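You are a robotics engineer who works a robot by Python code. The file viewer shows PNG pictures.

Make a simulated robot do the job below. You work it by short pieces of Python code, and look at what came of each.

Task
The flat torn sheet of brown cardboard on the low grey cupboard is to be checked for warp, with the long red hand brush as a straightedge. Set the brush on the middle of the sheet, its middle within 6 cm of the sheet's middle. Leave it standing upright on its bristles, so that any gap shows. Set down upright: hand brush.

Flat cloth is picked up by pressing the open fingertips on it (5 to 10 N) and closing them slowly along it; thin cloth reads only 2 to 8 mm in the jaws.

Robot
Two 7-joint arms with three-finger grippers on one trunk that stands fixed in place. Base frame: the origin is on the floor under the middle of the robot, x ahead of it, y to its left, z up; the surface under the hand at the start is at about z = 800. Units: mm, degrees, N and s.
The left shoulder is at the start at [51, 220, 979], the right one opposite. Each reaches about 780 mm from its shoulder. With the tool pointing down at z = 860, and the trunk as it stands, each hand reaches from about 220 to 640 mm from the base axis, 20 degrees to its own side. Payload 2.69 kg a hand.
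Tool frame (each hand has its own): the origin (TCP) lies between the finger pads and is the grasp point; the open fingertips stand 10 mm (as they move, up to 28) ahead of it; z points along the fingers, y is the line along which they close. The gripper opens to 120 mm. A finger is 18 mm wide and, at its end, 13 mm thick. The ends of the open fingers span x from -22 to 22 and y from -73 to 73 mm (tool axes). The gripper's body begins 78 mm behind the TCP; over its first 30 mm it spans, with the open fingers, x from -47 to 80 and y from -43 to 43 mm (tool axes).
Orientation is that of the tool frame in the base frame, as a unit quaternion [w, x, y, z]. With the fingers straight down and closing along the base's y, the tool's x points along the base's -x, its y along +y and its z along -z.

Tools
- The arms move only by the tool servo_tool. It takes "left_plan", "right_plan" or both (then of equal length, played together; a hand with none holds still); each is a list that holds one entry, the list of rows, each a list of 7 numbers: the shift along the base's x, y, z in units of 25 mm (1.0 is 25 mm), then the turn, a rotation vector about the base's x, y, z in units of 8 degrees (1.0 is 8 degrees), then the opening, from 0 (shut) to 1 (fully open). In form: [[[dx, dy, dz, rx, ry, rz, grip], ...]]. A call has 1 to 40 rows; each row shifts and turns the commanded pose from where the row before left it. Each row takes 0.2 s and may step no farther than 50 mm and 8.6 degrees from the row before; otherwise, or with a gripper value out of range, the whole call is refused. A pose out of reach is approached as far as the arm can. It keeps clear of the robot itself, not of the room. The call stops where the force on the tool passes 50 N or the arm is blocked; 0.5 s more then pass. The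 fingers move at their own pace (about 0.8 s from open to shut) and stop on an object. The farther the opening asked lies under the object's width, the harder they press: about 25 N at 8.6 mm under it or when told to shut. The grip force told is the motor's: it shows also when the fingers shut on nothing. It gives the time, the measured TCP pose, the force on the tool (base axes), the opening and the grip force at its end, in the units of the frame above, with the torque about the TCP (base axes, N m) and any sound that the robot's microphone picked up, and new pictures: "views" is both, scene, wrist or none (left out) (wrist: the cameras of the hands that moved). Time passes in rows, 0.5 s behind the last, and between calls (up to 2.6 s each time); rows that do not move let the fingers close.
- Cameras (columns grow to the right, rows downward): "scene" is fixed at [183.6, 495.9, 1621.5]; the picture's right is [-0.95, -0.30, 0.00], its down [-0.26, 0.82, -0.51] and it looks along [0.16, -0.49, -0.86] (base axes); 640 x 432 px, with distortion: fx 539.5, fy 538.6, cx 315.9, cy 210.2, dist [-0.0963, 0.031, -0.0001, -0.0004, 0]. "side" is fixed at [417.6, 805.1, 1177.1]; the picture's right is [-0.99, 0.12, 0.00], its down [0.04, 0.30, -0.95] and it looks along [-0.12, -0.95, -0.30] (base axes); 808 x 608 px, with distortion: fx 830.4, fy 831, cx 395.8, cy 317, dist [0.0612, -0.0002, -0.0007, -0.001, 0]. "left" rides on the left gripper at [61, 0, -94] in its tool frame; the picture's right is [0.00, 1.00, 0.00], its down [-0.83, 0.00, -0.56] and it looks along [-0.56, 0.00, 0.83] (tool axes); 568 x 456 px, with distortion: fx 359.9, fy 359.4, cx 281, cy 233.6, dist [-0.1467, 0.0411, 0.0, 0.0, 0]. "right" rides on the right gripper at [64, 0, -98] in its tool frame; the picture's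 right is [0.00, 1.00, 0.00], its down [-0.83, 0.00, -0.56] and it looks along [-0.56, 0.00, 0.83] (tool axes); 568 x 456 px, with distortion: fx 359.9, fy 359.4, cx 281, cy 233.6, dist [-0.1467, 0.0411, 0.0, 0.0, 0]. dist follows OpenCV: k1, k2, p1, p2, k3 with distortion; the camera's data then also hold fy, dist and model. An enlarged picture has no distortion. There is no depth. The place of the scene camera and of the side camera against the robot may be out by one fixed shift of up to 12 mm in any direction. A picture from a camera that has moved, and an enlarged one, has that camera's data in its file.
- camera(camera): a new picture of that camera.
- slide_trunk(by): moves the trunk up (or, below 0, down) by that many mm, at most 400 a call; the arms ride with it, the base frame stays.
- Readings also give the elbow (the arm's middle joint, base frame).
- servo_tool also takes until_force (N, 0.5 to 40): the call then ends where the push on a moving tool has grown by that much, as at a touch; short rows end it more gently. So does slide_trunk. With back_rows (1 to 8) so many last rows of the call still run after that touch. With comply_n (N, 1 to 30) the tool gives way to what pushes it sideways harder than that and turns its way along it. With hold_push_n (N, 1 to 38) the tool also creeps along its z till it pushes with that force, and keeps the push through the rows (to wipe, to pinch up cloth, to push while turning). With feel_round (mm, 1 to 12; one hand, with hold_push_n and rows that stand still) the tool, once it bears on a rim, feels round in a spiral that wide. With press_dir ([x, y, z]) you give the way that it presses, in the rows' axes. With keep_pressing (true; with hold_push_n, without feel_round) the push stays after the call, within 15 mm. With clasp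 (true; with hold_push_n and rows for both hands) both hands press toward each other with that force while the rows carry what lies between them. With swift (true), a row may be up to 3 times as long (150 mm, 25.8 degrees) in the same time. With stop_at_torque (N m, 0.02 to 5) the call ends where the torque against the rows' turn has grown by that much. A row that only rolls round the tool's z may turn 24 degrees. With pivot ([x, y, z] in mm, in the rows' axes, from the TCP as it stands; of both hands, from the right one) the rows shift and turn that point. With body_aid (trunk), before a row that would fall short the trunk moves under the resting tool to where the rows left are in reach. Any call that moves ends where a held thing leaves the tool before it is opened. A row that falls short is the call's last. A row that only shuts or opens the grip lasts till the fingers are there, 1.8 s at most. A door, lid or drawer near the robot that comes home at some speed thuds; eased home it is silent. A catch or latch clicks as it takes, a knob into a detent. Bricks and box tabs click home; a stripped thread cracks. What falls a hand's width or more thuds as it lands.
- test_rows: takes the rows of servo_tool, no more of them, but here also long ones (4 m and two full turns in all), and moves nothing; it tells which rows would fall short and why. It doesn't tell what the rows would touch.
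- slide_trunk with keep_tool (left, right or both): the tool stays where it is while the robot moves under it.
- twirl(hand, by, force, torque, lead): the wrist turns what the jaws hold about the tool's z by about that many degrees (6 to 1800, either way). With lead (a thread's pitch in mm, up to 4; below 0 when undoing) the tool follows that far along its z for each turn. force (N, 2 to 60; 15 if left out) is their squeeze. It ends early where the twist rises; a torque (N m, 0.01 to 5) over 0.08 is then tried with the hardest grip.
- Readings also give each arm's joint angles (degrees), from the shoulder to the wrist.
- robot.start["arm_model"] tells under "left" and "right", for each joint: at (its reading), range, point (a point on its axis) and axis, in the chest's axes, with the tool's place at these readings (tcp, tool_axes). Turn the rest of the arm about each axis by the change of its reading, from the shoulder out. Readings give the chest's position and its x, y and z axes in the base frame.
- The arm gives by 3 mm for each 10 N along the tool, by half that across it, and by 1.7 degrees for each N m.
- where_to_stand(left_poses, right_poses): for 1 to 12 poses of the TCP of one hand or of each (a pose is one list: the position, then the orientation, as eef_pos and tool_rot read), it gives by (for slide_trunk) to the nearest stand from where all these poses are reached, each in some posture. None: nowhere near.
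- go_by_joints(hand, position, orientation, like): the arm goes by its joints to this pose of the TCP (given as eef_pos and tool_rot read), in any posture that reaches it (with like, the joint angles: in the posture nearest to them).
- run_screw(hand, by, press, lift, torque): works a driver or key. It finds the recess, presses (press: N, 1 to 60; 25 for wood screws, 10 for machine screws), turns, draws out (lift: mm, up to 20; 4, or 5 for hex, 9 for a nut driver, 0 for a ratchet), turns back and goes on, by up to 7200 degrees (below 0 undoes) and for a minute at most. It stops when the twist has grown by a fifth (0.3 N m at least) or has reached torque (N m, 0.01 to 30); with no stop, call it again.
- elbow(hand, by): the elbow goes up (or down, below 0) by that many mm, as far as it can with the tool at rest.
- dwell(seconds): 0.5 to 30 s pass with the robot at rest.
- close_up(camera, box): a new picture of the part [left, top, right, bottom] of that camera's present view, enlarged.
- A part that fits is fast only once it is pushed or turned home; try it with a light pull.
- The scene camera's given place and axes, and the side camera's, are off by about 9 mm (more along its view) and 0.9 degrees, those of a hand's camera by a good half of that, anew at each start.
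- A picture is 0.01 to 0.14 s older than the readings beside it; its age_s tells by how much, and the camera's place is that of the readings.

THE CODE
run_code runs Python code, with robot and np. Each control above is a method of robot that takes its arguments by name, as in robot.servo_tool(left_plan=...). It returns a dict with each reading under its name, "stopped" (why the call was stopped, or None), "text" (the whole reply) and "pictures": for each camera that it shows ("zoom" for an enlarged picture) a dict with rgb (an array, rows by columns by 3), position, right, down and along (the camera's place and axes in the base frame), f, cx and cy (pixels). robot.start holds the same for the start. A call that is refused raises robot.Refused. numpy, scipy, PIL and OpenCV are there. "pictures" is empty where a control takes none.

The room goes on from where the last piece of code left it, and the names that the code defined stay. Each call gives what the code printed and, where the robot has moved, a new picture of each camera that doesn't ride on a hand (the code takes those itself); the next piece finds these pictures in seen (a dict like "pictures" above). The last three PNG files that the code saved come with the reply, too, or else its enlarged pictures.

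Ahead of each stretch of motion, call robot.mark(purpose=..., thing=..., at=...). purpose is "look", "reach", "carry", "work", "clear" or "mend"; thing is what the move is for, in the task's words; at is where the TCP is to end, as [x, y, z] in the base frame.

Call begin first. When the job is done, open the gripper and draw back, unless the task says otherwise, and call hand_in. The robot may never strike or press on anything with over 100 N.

Request:
begin()

```text
The code runs in /workdir/runs/start0.
clock: 0.0
left_eef_pos: [387.7, 120.6, 1061.0]
left_tool_rot: [0.001, 0.0, 1.0, -0.001]
left_force: [-0.4, 0.0, 0.0]
left_ft_torque: [0.01, 0.0, -0.03]
left_gripper_width: 119.8
left_gripper_force: 0.1
left_joint angles: [169.6, 24.6, 71.3, 80.9, -43.5, -104.0, 53.9]
left_elbow: [221.6, 318.9, 1195.4]
right_eef_pos: [395.4, -215.9, 1035.0]
right_tool_rot: [0.001, 0.001, 1.0, 0.0]
right_force: [-0.3, 0.0, 0.2]
right_ft_torque: [0.04, 0.01, 0.02]
right_gripper_width: 120.1
right_gripper_force: 0.0
right_joint angles: [166.2, 40.2, 72.6, 88.2, 127.3, 107.5, -132.0]
right_elbow: [209.2, -388.5, 1156.9]
trunk travel left (down, up): [-349.0, 88.0]
chest position: [31.8, 0.9, 987.6]
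chest axes: [[0.9004, -0.0002, -0.435], [0.0002, 1.0, 0.0], [0.435, -0.0001, 0.9004]]
at 0 s; pictures: scene, side
```

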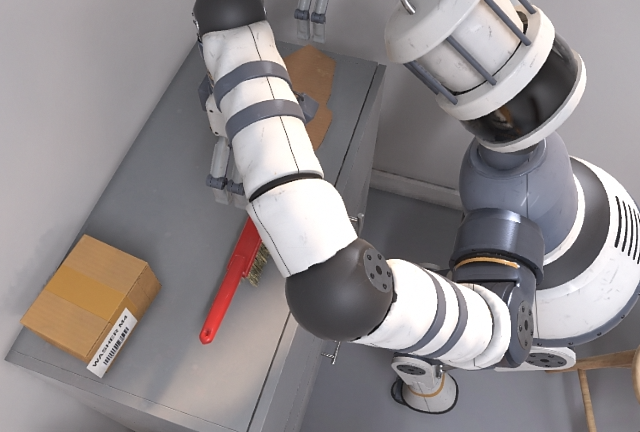

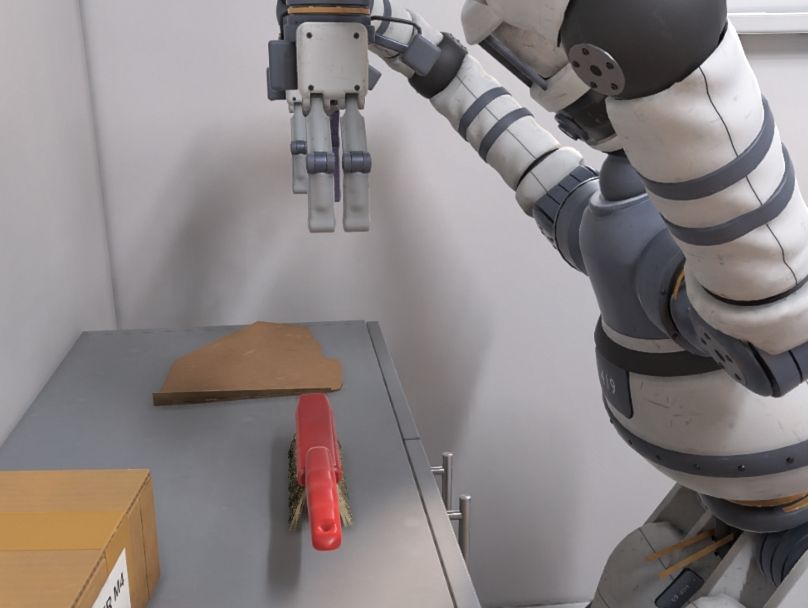

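```python
from PIL import Image
print(robot.start.keys())
for k,v in robot.start['pictures'].items():
    print(k,{a:b for a,b in v.items() if a!='rgb'})
P={}
for c in ['left','right']:
    r=robot.camera(camera=c)
    P[c]=r['pictures'][c]
    print({a:b for a,b in P[c].items() if a!='rgb'})
    Image.fromarray(P[c]['rgb']).resize((1136,912),Image.LANCZOS).save(c+'.png')
print(robot.start['arm_model'])
```

```text
dict_keys(['stopped', 'text', 'clock', 'left_eef_pos', 'left_tool_rot', 'left_force', 'left_ft_torque', 'left_gripper_width', 'left_gripper_force', 'left_joint angles', 'left_elbow', 'right_eef_pos', 'right_tool_rot', 'right_force', 'right_ft_torque', 'right_gripper_width', 'right_gripper_force', 'right_joint angles', 'right_elbow', 'trunk travel left (down, up)', 'chest position', 'chest axes', 'pictures', 'arm_model'])
scene {'position': array([ 183.6,  495.9, 1621.5]), 'right': array([-0.9533, -0.302 ,  0.    ]), 'down': array([-0.2589,  0.8172, -0.5149]), 'along': array([ 0.1555, -0.4908, -0.8573]), 'f': 539.5, 'cx': 315.9, 'cy': 210.2, 'fy': 538.6, 'dist': array([-0.0963,  0.031 , -0.0001, -0.0004,  0.    ]), 'model': 'radial', 'age_s': 0.118}
right {'position': array([ 330.9, -216.1, 1133.5]), 'right': array([-2.8e-03,  1.0e+00, -2.0e-04]), 'down': array([0.8306, 0.0025, 0.5569]), 'along': array([ 0.5569,  0.0015, -0.8306]), 'f': 359.9, 'cx': 281.0, 'cy': 233.6, 'fy': 359.4, 'dist': array([-0.1467,  0.0411,  0.    ,  0.    ,  0.    ]), 'model': 'radial', 'age_s': 0.113}
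left {'position': array([ 326.5,  122.7, 1154.8]), 'right': array([4.3e-03, 1.0e+00, 8.0e-04]), 'down': array([ 0.8297, -0.0041,  0.5582]), 'along': array([ 0.5582, -0.0018, -0.8297]), 'f': 359.9, 'cx': 281.0, 'cy': 233.6, 'fy': 359.4, 'dist': array([-0.1467,  0.0411,  0.    ,  0.    ,  0.    ]), 'model': 'radial', 'age_s': 0.112}
side {'position': array([ 417.6,  805.1, 1177.1]), 'right': array([-0.9922,  0.1246,  0.    ]), 'down': array([ 0.0373,  0.2971, -0.9541]), 'along': array([-0.1189, -0.9467, -0.2994]), 'f': 830.4, 'cx': 395.8, 'cy': 317.0, 'fy': 831.0, 'dist': array([ 0.0612, -0.0002, -0.0007, -0.001 ,  0.    ]), 'model': 'radial', 'age_s': 0.111}
{'position': array([ 326.5,  122.7, 1154.8]), 'right': array([4.3e-03, 1.0e+00, 8.0e-04]), 'down': array([ 0.8297, -0.0041,  0.5582]), 'along': array([ 0.5582, -0.0018, -0.8297]), 'f': 359.9, 'cx': 281.0, 'cy': 233.6, 'fy': 359.4, 'dist': array([-0.1467,  0.0411,  0.    ,  0.    ,  0.    ]), 'model': 'radial', 'age_s': 0.112}
{'position': array([ 330.9, -216.1, 1133.5]), 'right': array([-2.8e-03,  1.0e+00, -2.0e-04]), 'down': array([0.8306, 0.0025, 0.5569]), 'along': array([ 0.5569,  0.0015, -0.8306]), 'f': 359.9, 'cx': 281.0, 'cy': 233.6, 'fy': 359.4, 'dist': array([-0.1467,  0.0411,  0.    ,  0.    ,  0.    ]), 'model': 'radial', 'age_s': 0.113}
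{'left': {'at': [169.6, 24.58, 71.26, 80.88, -43.52, -104.0, 53.95], 'range': [[-66.0, 170.0], [-23.0, 147.0], [-147.0, 147.0], [2.0, 144.0], [-164.0, 164.0], [-115.0, 115.0], [-172.0, 172.0]], 'point': [[20.0, 154.2, 0.0], [20.0, 220.2, 0.0], [34.3, 256.6, 78.1], [78.8, 317.0, 269.8], [116.8, 265.0, 333.5], [191.4, 121.6, 418.8], [215.4, 121.6, 369.3]], 'axis': [[0.0, -1.0, 0.0], [-0.9836, 0.0, 0.1806], [-0.1642, -0.416, -0.8944], [0.9073, 0.2922, -0.3025], [-0.4083, 0.7844, -0.467], [-0.7272, -0.5887, -0.3529], [-0.4365, -0.0001, 0.8997]], 'slides': [False, False, False, False, False, False, False], 'tcp': [287.6, 121.7, 220.5], 'tool_axes': [[-0.8997, -0.0002, -0.4365], [-0.0002, 1.0, 0.0], [0.4365, 0.0001, -0.8997]]}, 'right': {'at': [166.16, 40.15, 72.58, 88.19, 127.32, 107.48, -132.0], 'range': [[-66.0, 170.0], [-23.0, 147.0], [-147.0, 147.0], [2.0, 144.0], [-164.0, 164.0], [-115.0, 115.0], [-172.0, 172.0]], 'point': [[20.0, -154.2, 0.0], [20.0, -220.2, 0.0], [36.0, -276.6, 64.8], [85.7, -387.4, 231.0], [128.6, -345.3, 298.7], [209.6, -215.8, 399.1], [233.7, -215.8, 349.6]], 'axis': [[0.0, -1.0, 0.0], [0.9709, 0.0, -0.2393], [0.1829, -0.6448, 0.7421], [-0.8802, 0.2288, 0.4157], [0.4434, 0.7086, 0.5489], [-0.6681, 0.6696, -0.3246], [0.4367, -0.0004, -0.8996]], 'slides': [False, False, False, False, False, False, False], 'tcp': [305.9, -215.9, 200.8], 'tool_axes': [[-0.8996, 0.0005, -0.4367], [0.0007, 1.0, -0.0001], [0.4367, -0.0004, -0.8996]]}}
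at 0 s; pictures: left.png, right.png
```

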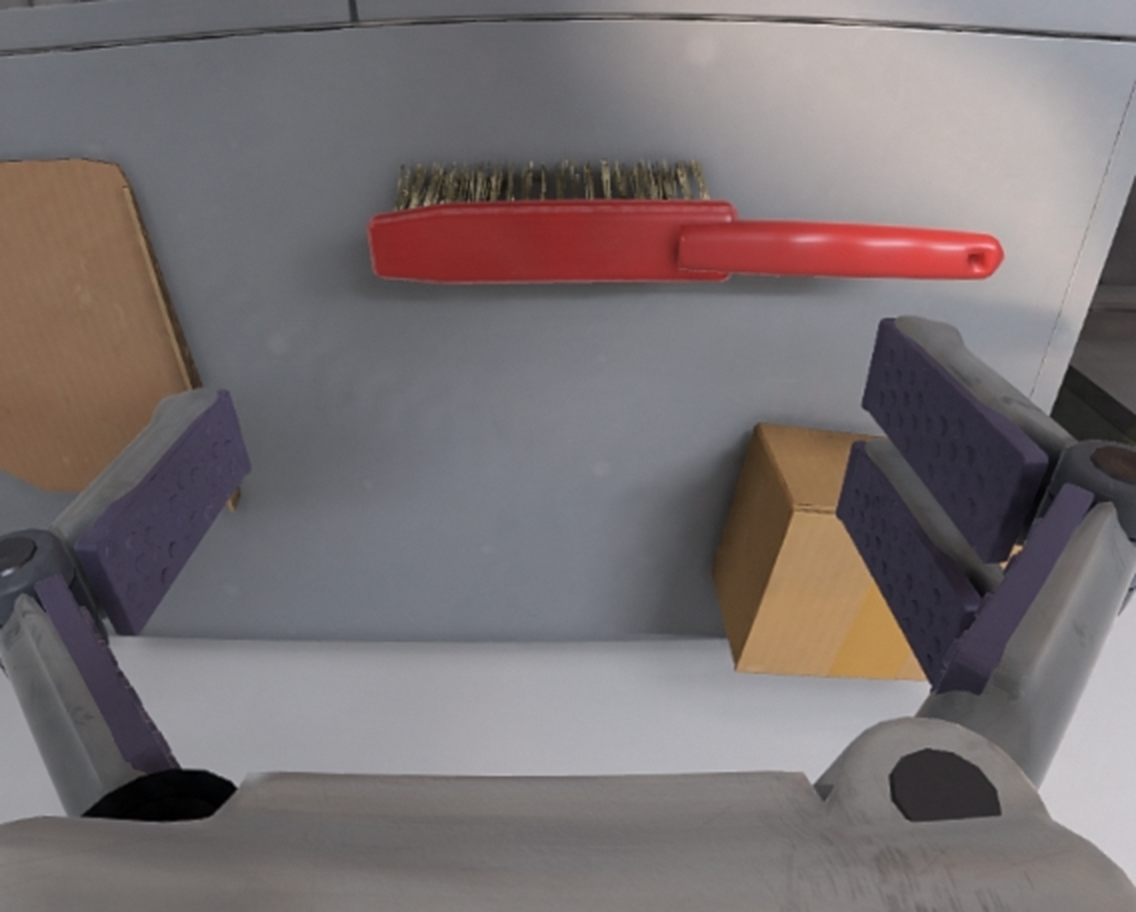

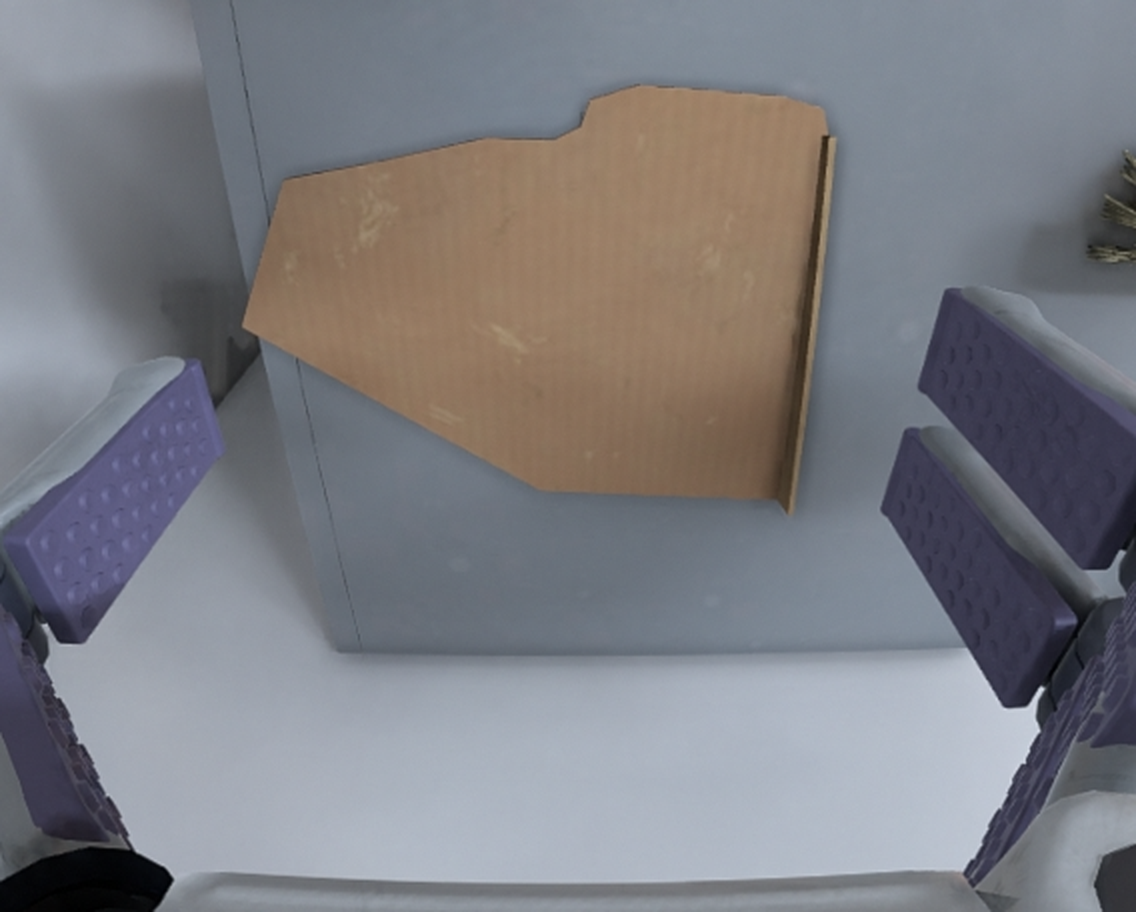

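```python
import cv2
Z={}
for n,c,b in [('sb','side',[220,380,420,570]),('ss','side',[130,290,390,430]),('cb','scene',[170,195,330,355])]:
    r=robot.close_up(camera=c,box=b)
    Z[n]=r['pictures']['zoom']
    print(n,Z[n]['rgb'].shape,{a:b for a,b in Z[n].items() if a!='rgb'})
    Image.fromarray(Z[n]['rgb']).save(n+'.png')
```

```text
sb (609, 808, 3) {'position': array([ 417.6,  805.1, 1177.1]), 'right': array([-0.9922,  0.1246,  0.    ]), 'down': array([ 0.0373,  0.2971, -0.9541]), 'along': array([-0.1189, -0.9467, -0.2994]), 'f': 2680.0, 'cx': 647.5, 'cy': -202.7, 'age_s': 0.111}
ss (609, 808, 3) {'position': array([ 417.6,  805.1, 1177.1]), 'right': array([-0.9922,  0.1246,  0.    ]), 'down': array([ 0.0373,  0.2971, -0.9541]), 'along': array([-0.1189, -0.9467, -0.2994]), 'f': 2599.8, 'cx': 826.0, 'cy': 170.1, 'age_s': 0.111}
cb (435, 640, 3) {'position': array([ 183.6,  495.9, 1621.5]), 'right': array([-0.9533, -0.302 ,  0.    ]), 'down': array([-0.2589,  0.8172, -0.5149]), 'along': array([ 0.1555, -0.4908, -0.8573]), 'f': 1446.1, 'cx': 499.0, 'cy': 40.9, 'age_s': 0.118}
at 0 s; pictures: sb.png, ss.png, cb.png
```

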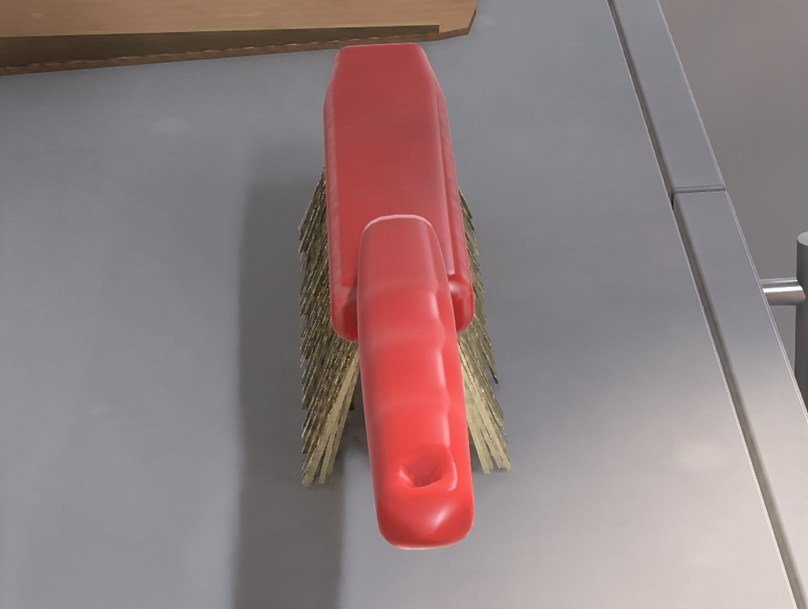

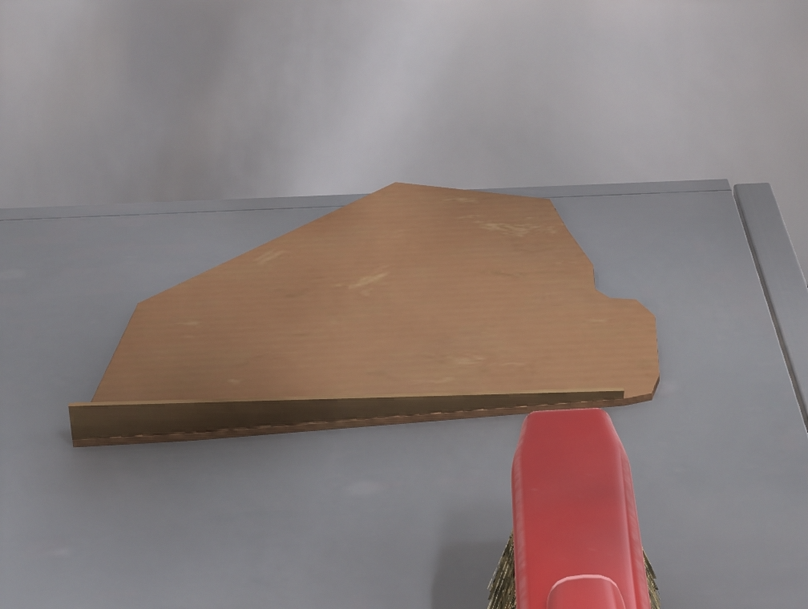

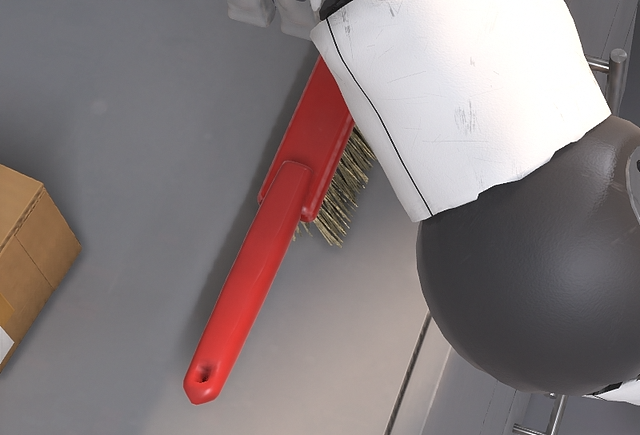

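```python
for n,c,b in [('lb','left',[170,50,520,170]),('rs','right',[110,20,440,280])]:
    r=robot.close_up(camera=c,box=b)
    Z[n]=r['pictures']['zoom']
    print(n,Z[n]['rgb'].shape,{a:b for a,b in Z[n].items() if a!='rgb'})
    im=Image.fromarray(Z[n]['rgb']); im.resize((im.width*2,im.height*2),Image.LANCZOS).save(n+'.png')
```

```text
lb (453, 568, 3) {'position': array([ 326.5,  122.7, 1154.8]), 'right': array([4.3e-03, 1.0e+00, 8.0e-04]), 'down': array([ 0.8297, -0.0041,  0.5582]), 'along': array([ 0.5582, -0.0018, -0.8297]), 'f': 536.1, 'cx': 174.2, 'cy': 400.2, 'age_s': 0.112}
rs (453, 568, 3) {'position': array([ 330.9, -216.1, 1133.5]), 'right': array([-2.8e-03,  1.0e+00, -2.0e-04]), 'down': array([0.8306, 0.0025, 0.5569]), 'along': array([ 0.5569,  0.0015, -0.8306]), 'f': 570.2, 'cx': 294.7, 'cy': 372.8, 'age_s': 0.113}
at 0 s; pictures: lb.png, rs.png
```

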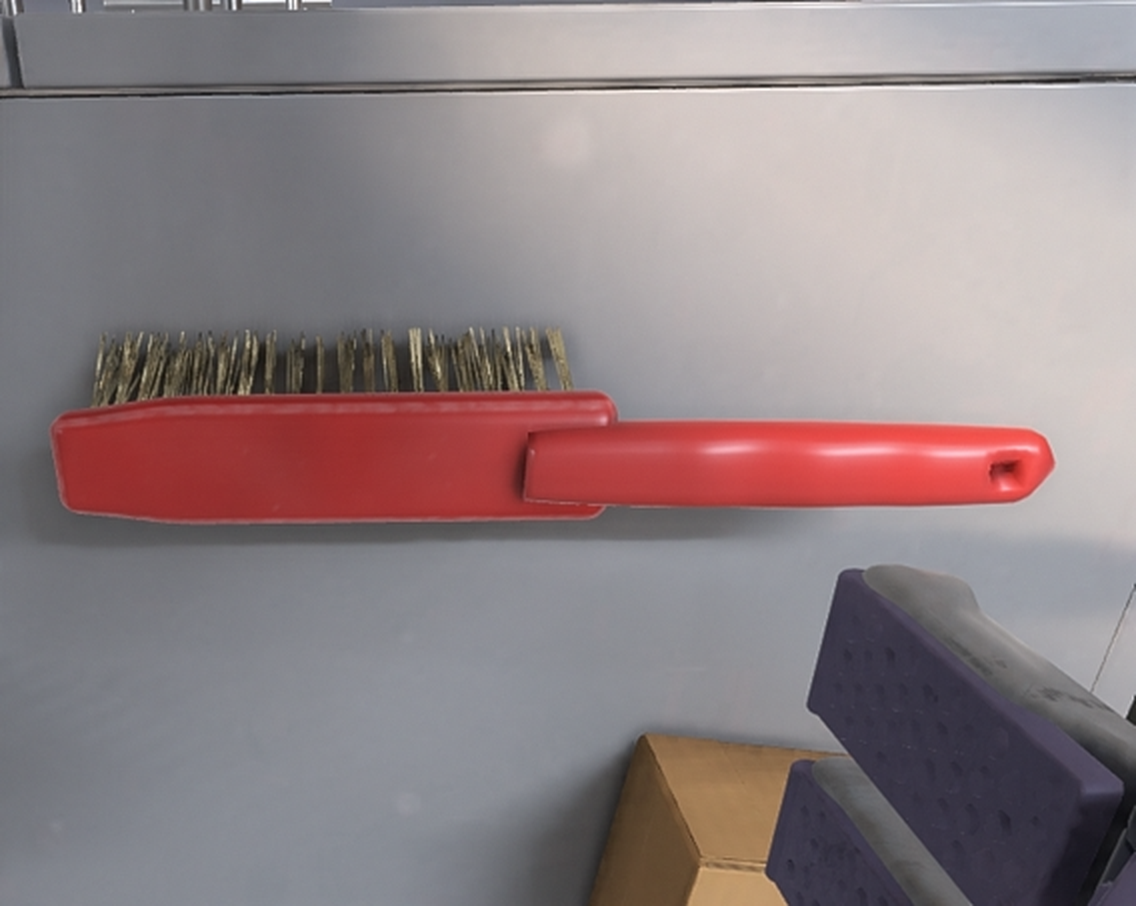

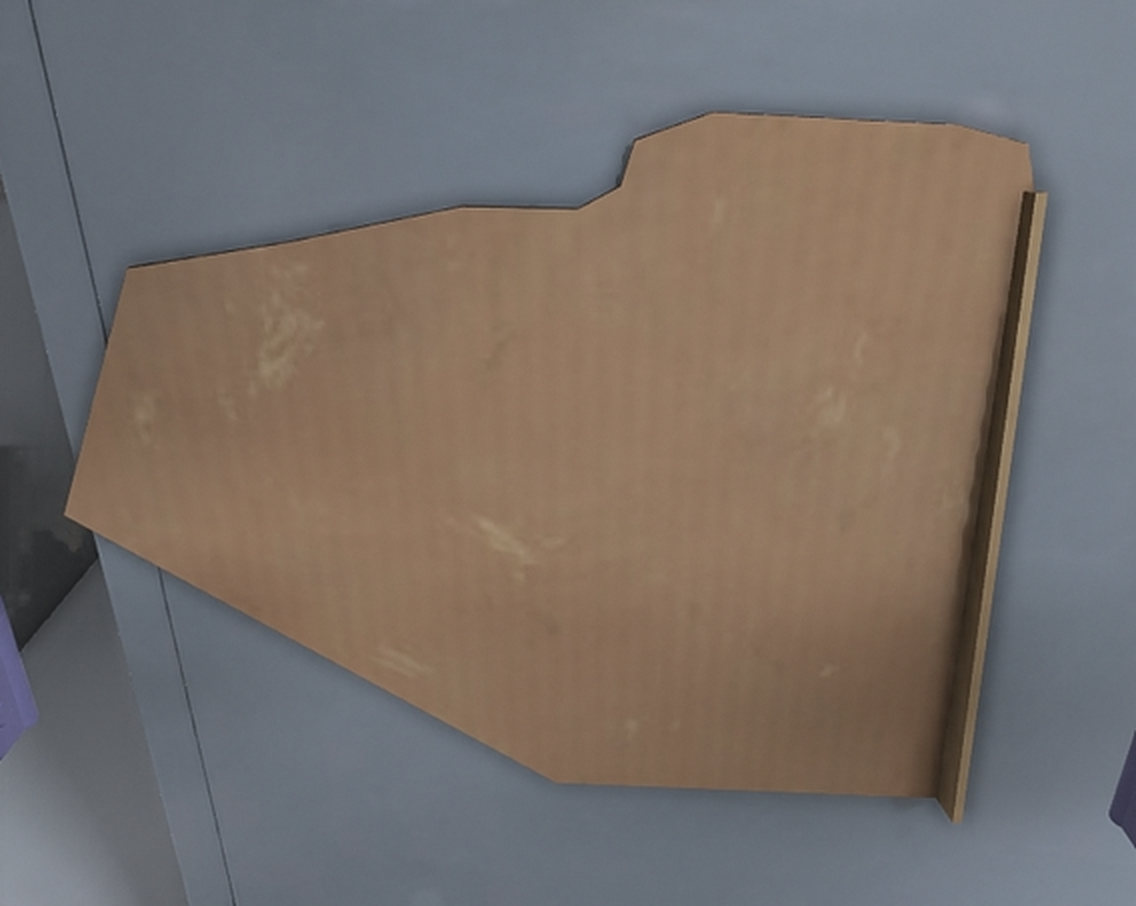

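```python
def ray(c,u,v):
    if 'dist' in c:
        K=np.array([[c['f'],0,c['cx']],[0,c['fy'],c['cy']],[0,0,1]])
        x,y=cv2.undistortPoints(np.array([[[u,v]]],float),K,c['dist'])[0,0]
    else:
        x,y=(u-c['cx'])/c['f'],(v-c['cy'])/c['f']
    d=c['along']+x*c['right']+y*c['down']
    return np.array(c['position'],float),d/np.linalg.norm(d)
def onz(c,u,v,z):
    o,d=ray(c,u,v); return o+d*(z-o[2])/d[2]
def tri(*obs):
    A=np.zeros((3,3));b=np.zeros(3);R=[]
    for c,u,v in obs:
        o,d=ray(c,u,v);M=np.eye(3)-np.outer(d,d);A+=M;b+=M@o;R.append((o,M))
    p=np.linalg.solve(A,b)
    return p.round(1),[round(float(np.linalg.norm(M@(p-o))),1) for o,M in R]
def proj(c,p):
    q=np.array(p,float)-c['position']; x,y,z=q@c['right'],q@c['down'],q@c['along']
    if 'dist' in c:
        K=np.array([[c['f'],0,c['cx']],[0,c['fy'],c['cy']],[0,0,1]])
        return cv2.projectPoints(np.array([[x,y,z]]),np.zeros(3),np.zeros(3),K,c['dist'])[0][0,0]
    return np.array([c['cx']+c['f']*x/z,c['cy']+c['f']*y/z])
h=lambda u,v:((u+.5)/2-.5,(v+.5)/2-.5)
print('hole',tri((Z['lb'],*h(1005,472)),(Z['sb'],427,468),(Z['cb'],204,373)))
print('hole l+side',tri((Z['lb'],*h(1005,472)),(Z['sb'],427,468)))
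print('nose near',tri((Z['lb'],*h(55,430)),(Z['sb'],418,44)))
print('nose far',tri((Z['lb'],*h(65,507)),(Z['sb'],342,47)))
print('handle start',tri((Z['lb'],*h(529,466)),(Z['sb'],395,217),(Z['cb'],296,163)))
print('bristle near rear',tri((Z['lb'],*h(556,329)),(Z['sb'],507,470),(Z['cb'],340,245)))
print('sheet tip',tri((Z['rs'],*h(65,514)),(Z['ss'],396,182)))
print('sheet c2',tri((Z['rs'],*h(128,268)),(Z['ss'],550,199)))
print('sheet c3',tri((Z['rs'],*h(556,782)),(Z['ss'],138,303)))
print('lip far top',tri((Z['rs'],*h(958,822)),(Z['ss'],69,405),(P['left'],*h(232,510))))
print('lip near top',tri((Z['rs'],*h(1040,193)),(Z['ss'],623,390),(P['left'],*h(126,187))))
print('sheet c4',tri((Z['rs'],*h(1028,144)),(Z['ss'],652,394),(P['left'],*h(118,165))))
print('sheet c4 hands',tri((Z['rs'],*h(1028,144)),(P['left'],*h(118,165))))
poly=[(65,514),(128,268),(290,243),(460,207),(580,209),(622,186),(635,141),(710,113),(955,125),(1028,144),(1033,190),(945,798),(556,782)]
for z in (800,805):
    W=np.array([onz(Z['rs'],*h(*p),z) for p in poly]); print(W.round(0))
    m=cv2.moments(W[:,:2].astype(np.float32)); print('centroid',m['m10']/m['m00'],m['m01']/m['m00'],cv2.minAreaRect(W[:,:2].astype(np.float32)), (W.min(0)+W.max(0))/2)
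```

```text
hole (array([408.2, 303.2, 868. ]), [7.9, 7.0, 6.0])
hole l+side (array([407.5, 297.3, 869.3]), [6.2, 6.2])
nose near (array([397.9,  45.6, 862.8]), [5.5, 5.5])
nose far (array([419.8,  44.9, 862.6]), [4.5, 4.5])
handle start (array([408.3, 173.8, 865.7]), [5.3, 4.3, 3.5])
bristle near rear (array([383.2, 189.5, 798.9]), [7.9, 6.0, 3.7])
sheet tip (array([ 470.3, -377.5,  803.8]), [3.2, 3.2])
sheet c2 (array([ 398.9, -341.6,  804.7]), [3.1, 3.1])
sheet c3 (array([ 571.4, -227.8,  802.6]), [2.6, 2.6])
lip far top (array([580. , -82.8, 816.4]), [4.6, 2.8, 5.2])
lip near top (array([383.6, -95.2, 806.8]), [7.9, 4.0, 10.8])
sheet c4 (array([373. , -99.3, 802.8]), [8.3, 4.4, 11.5])
sheet c4 hands (array([375.5, -99.4, 794.8]), [9.3, 9.3])
[[ 468. -378.  800.]
 [ 397. -343.  800.]
 [ 390. -297.  800.]
 [ 381. -251.  800.]
 [ 381. -219.  800.]
 [ 376. -208.  800.]
 [ 365. -204.  800.]
 [ 359. -185.  800.]
 [ 361. -122.  800.]
 [ 366. -102.  800.]
 [ 377.  -98.  800.]
 [ 577.  -86.  800.]
 [ 570. -228.  800.]]
centroid 466.51439322685775 -209.0146926652411 ((464.0563049316406, -230.08790588378906), (296.00689697265625, 213.85018920898438), 87.70677947998047) [ 467.82940797 -232.43269345  800.        ]
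[[ 466. -376.  805.]
 [ 396. -341.  805.]
 [ 389. -296.  805.]
 [ 380. -250.  805.]
 [ 381. -219.  805.]
 [ 375. -208.  805.]
 [ 365. -205.  805.]
 [ 358. -186.  805.]
 [ 361. -123.  805.]
 [ 365. -104.  805.]
 [ 376. -100.  805.]
 [ 573.  -88.  805.]
 [ 567. -227.  805.]]
centroid 464.4811943398011 -209.12091682186468 ((462.0599060058594, -229.8782196044922), (291.5690002441406, 210.64398193359375), 87.70677185058594) [ 465.77649331 -232.18782548  805.        ]
at 0 s; pictures: none, as the robot has not moved
```

```python
from scipy.spatial.transform import Rotation as Rot
def q2R(q): return Rot.from_quat([q[1],q[2],q[3],q[0]])
def R2q(R): x,y,z,w=R.as_quat(); return [w,x,y,z]
Rd=q2R([0,0,1,0])
for n,p in [('nose near',(55,430)),('nose far',(65,507)),('edge near1',(180,405)),('edge far1',(180,523)),('edge near2',(590,402)),('edge far2',(590,518))]:
    print(n,onz(Z['lb'],*h(*p),862).round(1))
print('tail',onz(Z['lb'],*h(1055,462),862).round(1),'hole',onz(Z['lb'],*h(1005,472),869).round(1))
print('bristles',onz(Z['lb'],*h(100,333),800).round(1),onz(Z['lb'],*h(560,328),800).round(1))
print('side', onz(Z['sb'],380,45,862).round(1),onz(Z['sb'],427,468,869).round(1),onz(Z['sb'],305,486,800).round(1),onz(Z['sb'],511,470,800).round(1))
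print('right cam bristles',[onz(P['right'],*h(*p),800).round(1) for p in [(1089,252),(1104,205),(1126,152)]])
print('back edge L',[onz(P['left'],*h(*p),800).round(1) for p in [(160,637),(450,641),(700,638)]])
print('back edge R',[onz(P['right'],*h(*p),800).round(1) for p in [(340,653),(650,654),(950,648)]])
for yaw in (-90,90):
    q=R2q(Rot.from_euler('z',yaw,degrees=True)*Rd)
    ps=[[405,150,865]+q,[458,-235,869]+q,[405,150,940]+q]
    print(yaw,'L',robot.where_to_stand(left_poses=ps)['text'])
    print(yaw,'R',robot.where_to_stand(right_poses=ps)['text'])
```

```text
nose near [403.8  44.1 862. ]
nose far [424.7  43.6 862. ]
edge near1 [397.5  78.1 862. ]
edge far1 [429.4  75.1 862. ]
edge near2 [397.2 186.1 862. ]
edge far2 [428.5 189.9 862. ]
tail [413.5 314.3 862. ] hole [414.  297.4 869. ]
bristles [391.  46. 800.] [390.2 187.6 800. ]
side [404.3  47.7 862. ] [401.6 299.8 869. ] [429.7 191.4 800. ] [376.3 190.4 800. ]
right cam bristles [array([423.6,  47.6, 800. ]), array([400.1,  46.7, 800. ]), array([375.1,  48.5, 800. ])]
back edge L [array([ 717.6, -181.9,  800. ]), array([715.3,  40.3, 800. ]), array([713.4, 220.1, 800. ])]
back edge R [array([ 710.1, -369.5,  800. ]), array([ 708.2, -155.1,  800. ]), array([709. ,  61.8, 800. ])]
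-90 L by: None
-90 R by: None
90 L by: None
90 R by: None
at 0 s; pictures: scene, side
```

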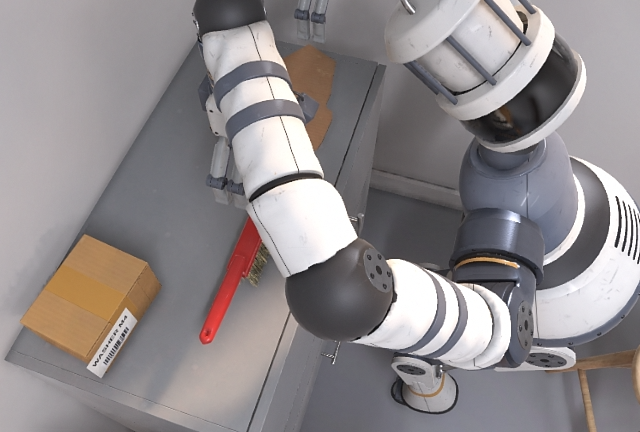

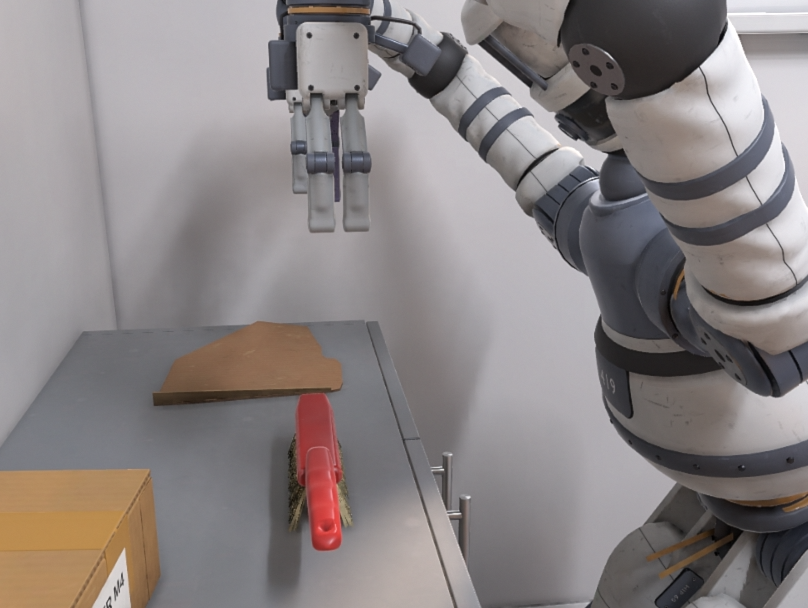

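```python
for yaw in (-90,90):
    q=R2q(Rot.from_euler('z',yaw,degrees=True)*Rd)
    for p in ([405,150,865],[458,-235,869],[405,150,940],[405,110,865],[440,-180,869]):
        print(yaw,p,'L',robot.where_to_stand(left_poses=[p+q])['text'],'R',robot.where_to_stand(right_poses=[p+q])['text'])
def row(dp,rv=(0,0,0),g=1.0): return [*(np.array(dp,float)/25).tolist(),*(np.array(rv,float)/8).tolist(),float(g)]
L0=np.array(robot.start['left_eef_pos']);R0=np.array(robot.start['right_eef_pos'])
r=robot.test_rows(right_plan=[[row(np.array([405,100,930])-R0,(0,0,-90)),row((0,50,-20)),row((0,0,-45)),row((0,0,40)),row((53,-385,0)),row((0,0,-36))]],
  left_plan=[[row((0,270,0))]+[row((0,0,0))]*5])
print(r['text'])
r=robot.test_rows(left_plan=[[row(np.array([405,150,930])-L0,(0,0,-90)),row((0,0,-20)),row((0,0,-45)),row((0,0,40)),row((53,-385,0)),row((0,0,-36))]],
  right_plan=[[row((0,-220,0))]+[row((0,0,0))]*5])
print(r['text'])
```

```text
-90 [405, 150, 865] L by: 0.0 R by: None
-90 [458, -235, 869] L by: None R by: 0.0
-90 [405, 150, 940] L by: 0.0 R by: None
-90 [405, 110, 865] L by: 0.0 R by: None
-90 [440, -180, 869] L by: None R by: 0.0
90 [405, 150, 865] L by: 0.0 R by: None
90 [458, -235, 869] L by: None R by: 0.0
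90 [405, 150, 940] L by: 0.0 R by: None
90 [405, 110, 865] L by: 0.0 R by: None
90 [440, -180, 869] L by: None R by: 0.0
left hand would fall short: row 1, 2, 3, 4, 5, 6 (row 1: joint 1, 6 at its end (1 is at the shoulder); short by 106.0 mm and 0.0 degrees; another posture of the arm reaches the last pose; with body_aid the robot looks for a place from which the rows are in reach)
right hand would fall short: row 2 (row 2: the arm would meet the robot's body; short by 3.0 mm and 0.0 degrees; another posture of the arm reaches the last pose; with body_aid the robot looks for a place from which the rows are in reach)
left hand would fall short: row 5, 6 (row 5: the arm would meet the robot's body; short by 110.0 mm and 0.0 degrees; no clear posture reaches the last pose from here; with body_aid the robot looks for a place from which the rows are in reach)
right hand would fall short: row 1, 2, 3, 4, 5, 6 (row 1: joint 1, 6 at its end (1 is at the shoulder); short by 82.0 mm and 0.0 degrees; another posture of the arm reaches the last pose; with body_aid the robot looks for a place from which the rows are in reach)
at 0 s; pictures: scene, side
```

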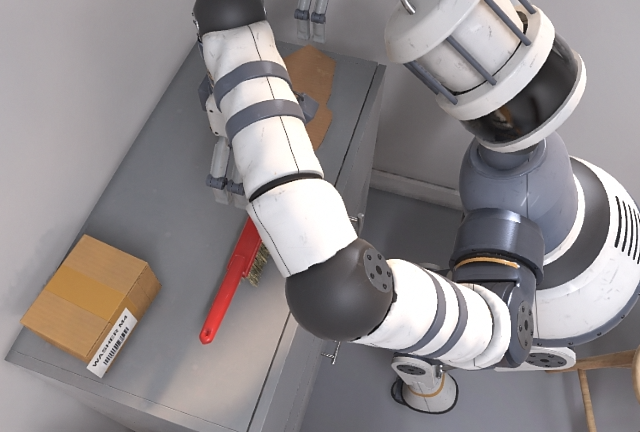

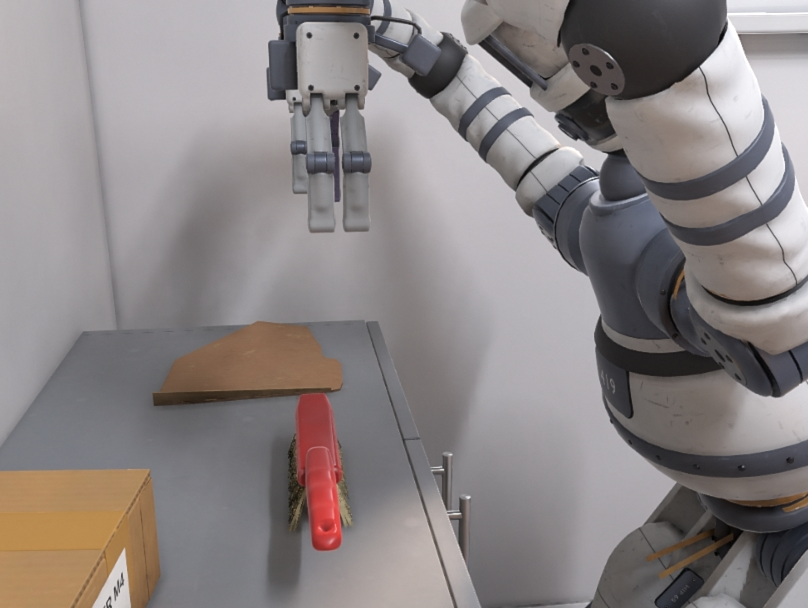

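```python
for Lp in ([400,340,1010],[400,370,1000],[420,340,1030],[400,400,980],[430,380,1010]):
    r=robot.test_rows(right_plan=[[row(np.array([405,100,950])-R0,(0,0,-90)),row((0,50,-20)),row((0,0,-65)),row((0,0,45)),row((53,-385,0)),row((0,0,-41)),row((0,0,120))]],
      left_plan=[[row(np.array(Lp)-L0)]+[row((0,0,0))]*6])
    print(Lp,r['text'])
print('box top corner',tri((P['left'],*h(793,509)),(robot.start['pictures']['side'],149,469),(robot.start['pictures']['scene'],148,263)))
```

```text
[400, 340, 1010] right hand would fall short: row 2, 4 (row 2: the arm would meet the robot's body; short by 6.0 mm and 0.0 degrees; another posture of the arm reaches the last pose; with body_aid the robot looks for a place from which the rows are in reach)
[400, 370, 1000] right hand would fall short: row 2, 4 (row 2: the arm would meet the robot's body; short by 6.0 mm and 0.0 degrees; another posture of the arm reaches the last pose; with body_aid the robot looks for a place from which the rows are in reach)
[420, 340, 1030] right hand would fall short: row 2, 4 (row 2: the arm would meet the robot's body; short by 6.0 mm and 0.0 degrees; another posture of the arm reaches the last pose; with body_aid the robot looks for a place from which the rows are in reach)
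[400, 400, 980] right hand would fall short: row 2, 4 (row 2: the arm would meet the robot's body; short by 6.0 mm and 0.0 degrees; another posture of the arm reaches the last pose; with body_aid the robot looks for a place from which the rows are in reach)
[430, 380, 1010] right hand would fall short: row 2, 4 (row 2: the arm would meet the robot's body; short by 6.0 mm and 0.0 degrees; another posture of the arm reaches the last pose; with body_aid the robot looks for a place from which the rows are in reach)
box top corner (array([530.9, 235.6, 885.4]), [3.8, 3.2, 5.0])
at 0 s; pictures: scene, side
```

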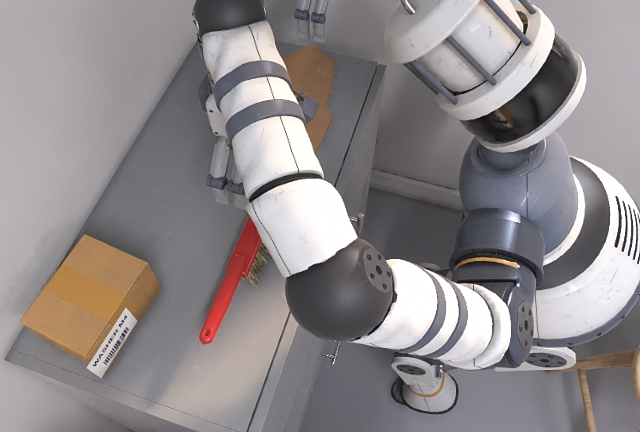

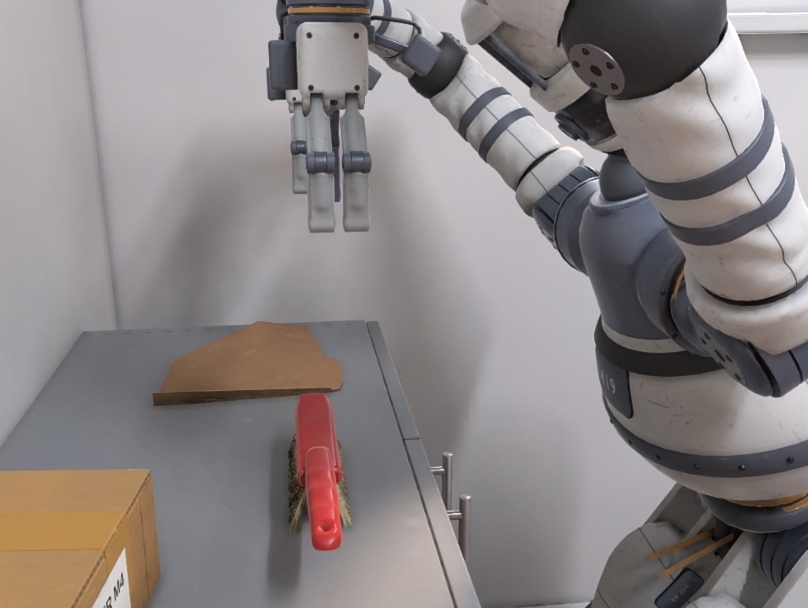

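```python
def ease(n):
    t=np.linspace(0,1,n+1); return 0.5*t+0.5*(3*t**2-2*t**3)
def mkrows(pts,yaws,gs):
    return [row(pts[i+1]-pts[i],(0,0,yaws[i+1]-yaws[i]),gs[i+1]) for i in range(len(pts)-1)]
n=15
s=ease(n)
H=np.array([405,135,920.])
Rp=np.array([R0+(H-R0)*np.array([a,a,a**1.5]) for a in s])
rr=mkrows(Rp,-90*s,1-0.3*s)
for Lp in ([320,370,1000],[335,370,990],[350,370,1000],[400,375,1005]):
    sl=np.concatenate([ease(11),np.ones(n-11)])
    lr=mkrows(np.array([L0+(np.array(Lp)-L0)*a for a in sl]),0*s,1+0*s)
    ex=[row((0,0,-55),g=.7),row((0,0,50),g=0),row((53,-385,0),g=0),row((0,0,-46),g=0),row((0,0,120))]
    print(Lp,robot.test_rows(right_plan=[rr+ex],left_plan=[lr+[row((0,0,0))]*5])['text'])
print(np.abs(np.array(rr)).max(0))
```

```text
[320, 370, 1000] left hand would fall short: row 8, 9, 10, 11, 12, 13, 14, 15, 16, 17, 18, 19, 20 (row 8: joint 1, 6 at its end (1 is at the shoulder); short by 4.0 mm and 0.0 degrees; another posture of the arm reaches the last pose; with body_aid the robot looks for a place from which the rows are in reach)
[335, 370, 990] left hand would fall short: row 10, 11, 12, 13, 14, 15, 16, 17, 18, 19, 20 (row 10: joint 1, 6 at its end (1 is at the shoulder); short by 20.0 mm and 0.0 degrees; another posture of the arm reaches the last pose; with body_aid the robot looks for a place from which the rows are in reach)
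[350, 370, 1000] left hand would fall short: row 10, 11, 12, 13, 14, 15, 16, 17, 18, 19, 20 (row 10: joint 1, 6 at its end (1 is at the shoulder); short by 17.0 mm and 0.0 degrees; another posture of the arm reaches the last pose; with body_aid the robot looks for a place from which the rows are in reach)
[400, 375, 1005] every row is in reach
[0.03197156 1.16862696 0.44802053 0.         0.         0.93666667
 0.98808889]
at 0 s; pictures: scene, side
```

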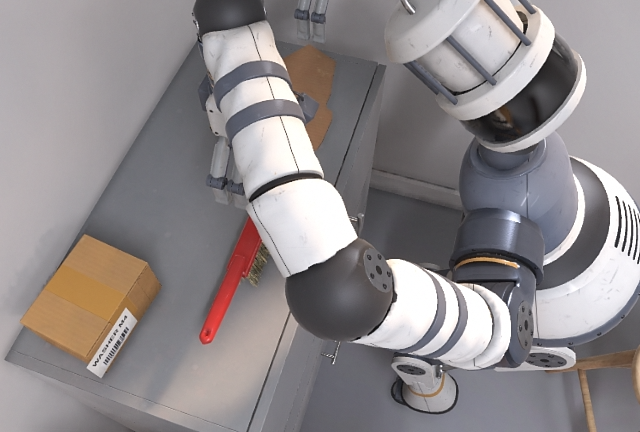

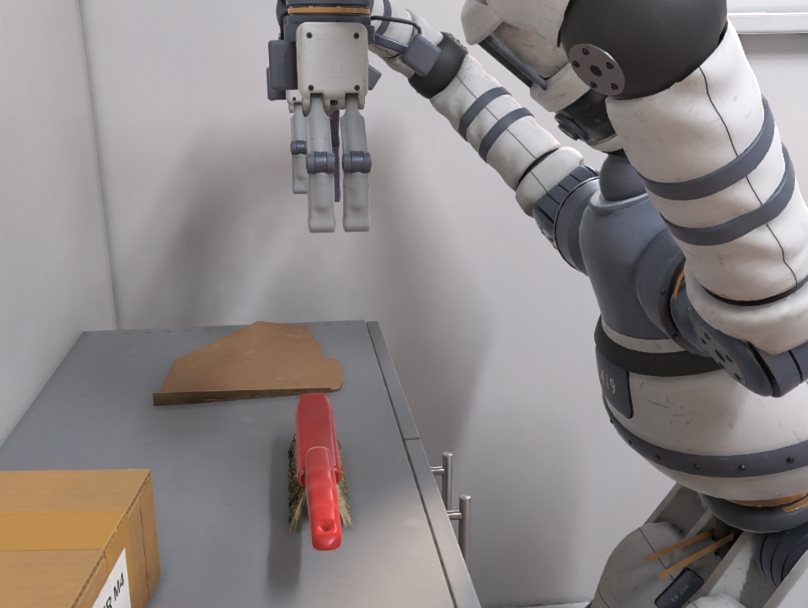

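```python
ok=None
for Lp in ([470,365,1035],[470,365,1020],[400,375,1005]):
    lr=mkrows(np.array([L0+(np.array(Lp)-L0)*a for a in sl]),0*s,1+0*s)
    t=robot.test_rows(right_plan=[rr+ex],left_plan=[lr+[row((0,0,0))]*5])['text']; print(Lp,t)
    if t.startswith('every row'): ok=Lp;break
if ok:
    robot.mark(purpose='reach',thing='long red hand brush',at=[405,135,865])
    r=robot.servo_tool(right_plan=[rr],left_plan=[lr],views='wrist')
    print(r['text'])
    P1=r['pictures']
    for c in P1: Image.fromarray(P1[c]['rgb']).resize((1136,912),Image.LANCZOS).save(c+'.png')
```

```text
[470, 365, 1035] every row is in reach
clock: 3.5
left_eef_pos: [468.2, 363.7, 1035.9]
left_tool_rot: [0.001, 0.0, 1.0, -0.001]
left_force: [-0.4, 0.8, 0.0]
left_ft_torque: [-0.01, 0.0, 0.02]
left_gripper_width: 119.8
left_gripper_force: 0.0
left_joint angles: [162.4, 40.2, 60.9, 55.5, -63.5, -112.1, 11.5]
left_elbow: [223.4, 393.3, 1144.9]
right_eef_pos: [405.3, 136.4, 920.2]
right_tool_rot: [0.0, 0.708, 0.706, -0.002]
right_force: [-0.4, -0.6, 0.1]
right_ft_torque: [0.01, -0.01, 0.0]
right_gripper_width: 85.1
right_gripper_force: 0.1
right_joint angles: [148.3, -18.4, 76.0, 52.1, 129.0, 91.4, -22.9]
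right_elbow: [280.8, -101.1, 1117.2]
left joints allow a turn about the tool's z of: [180.0, -160.0]
right joints allow a turn about the tool's z of: [140.0, -150.0]
trunk travel left (down, up): [-349.0, 88.0]
chest position: [31.8, 0.9, 987.6]
chest axes: [[0.9004, 0.0, -0.435], [0.0, 1.0, 0.0], [0.435, 0.0, 0.9004]]
at 4 s; pictures: scene, side, right.png, left.png
```

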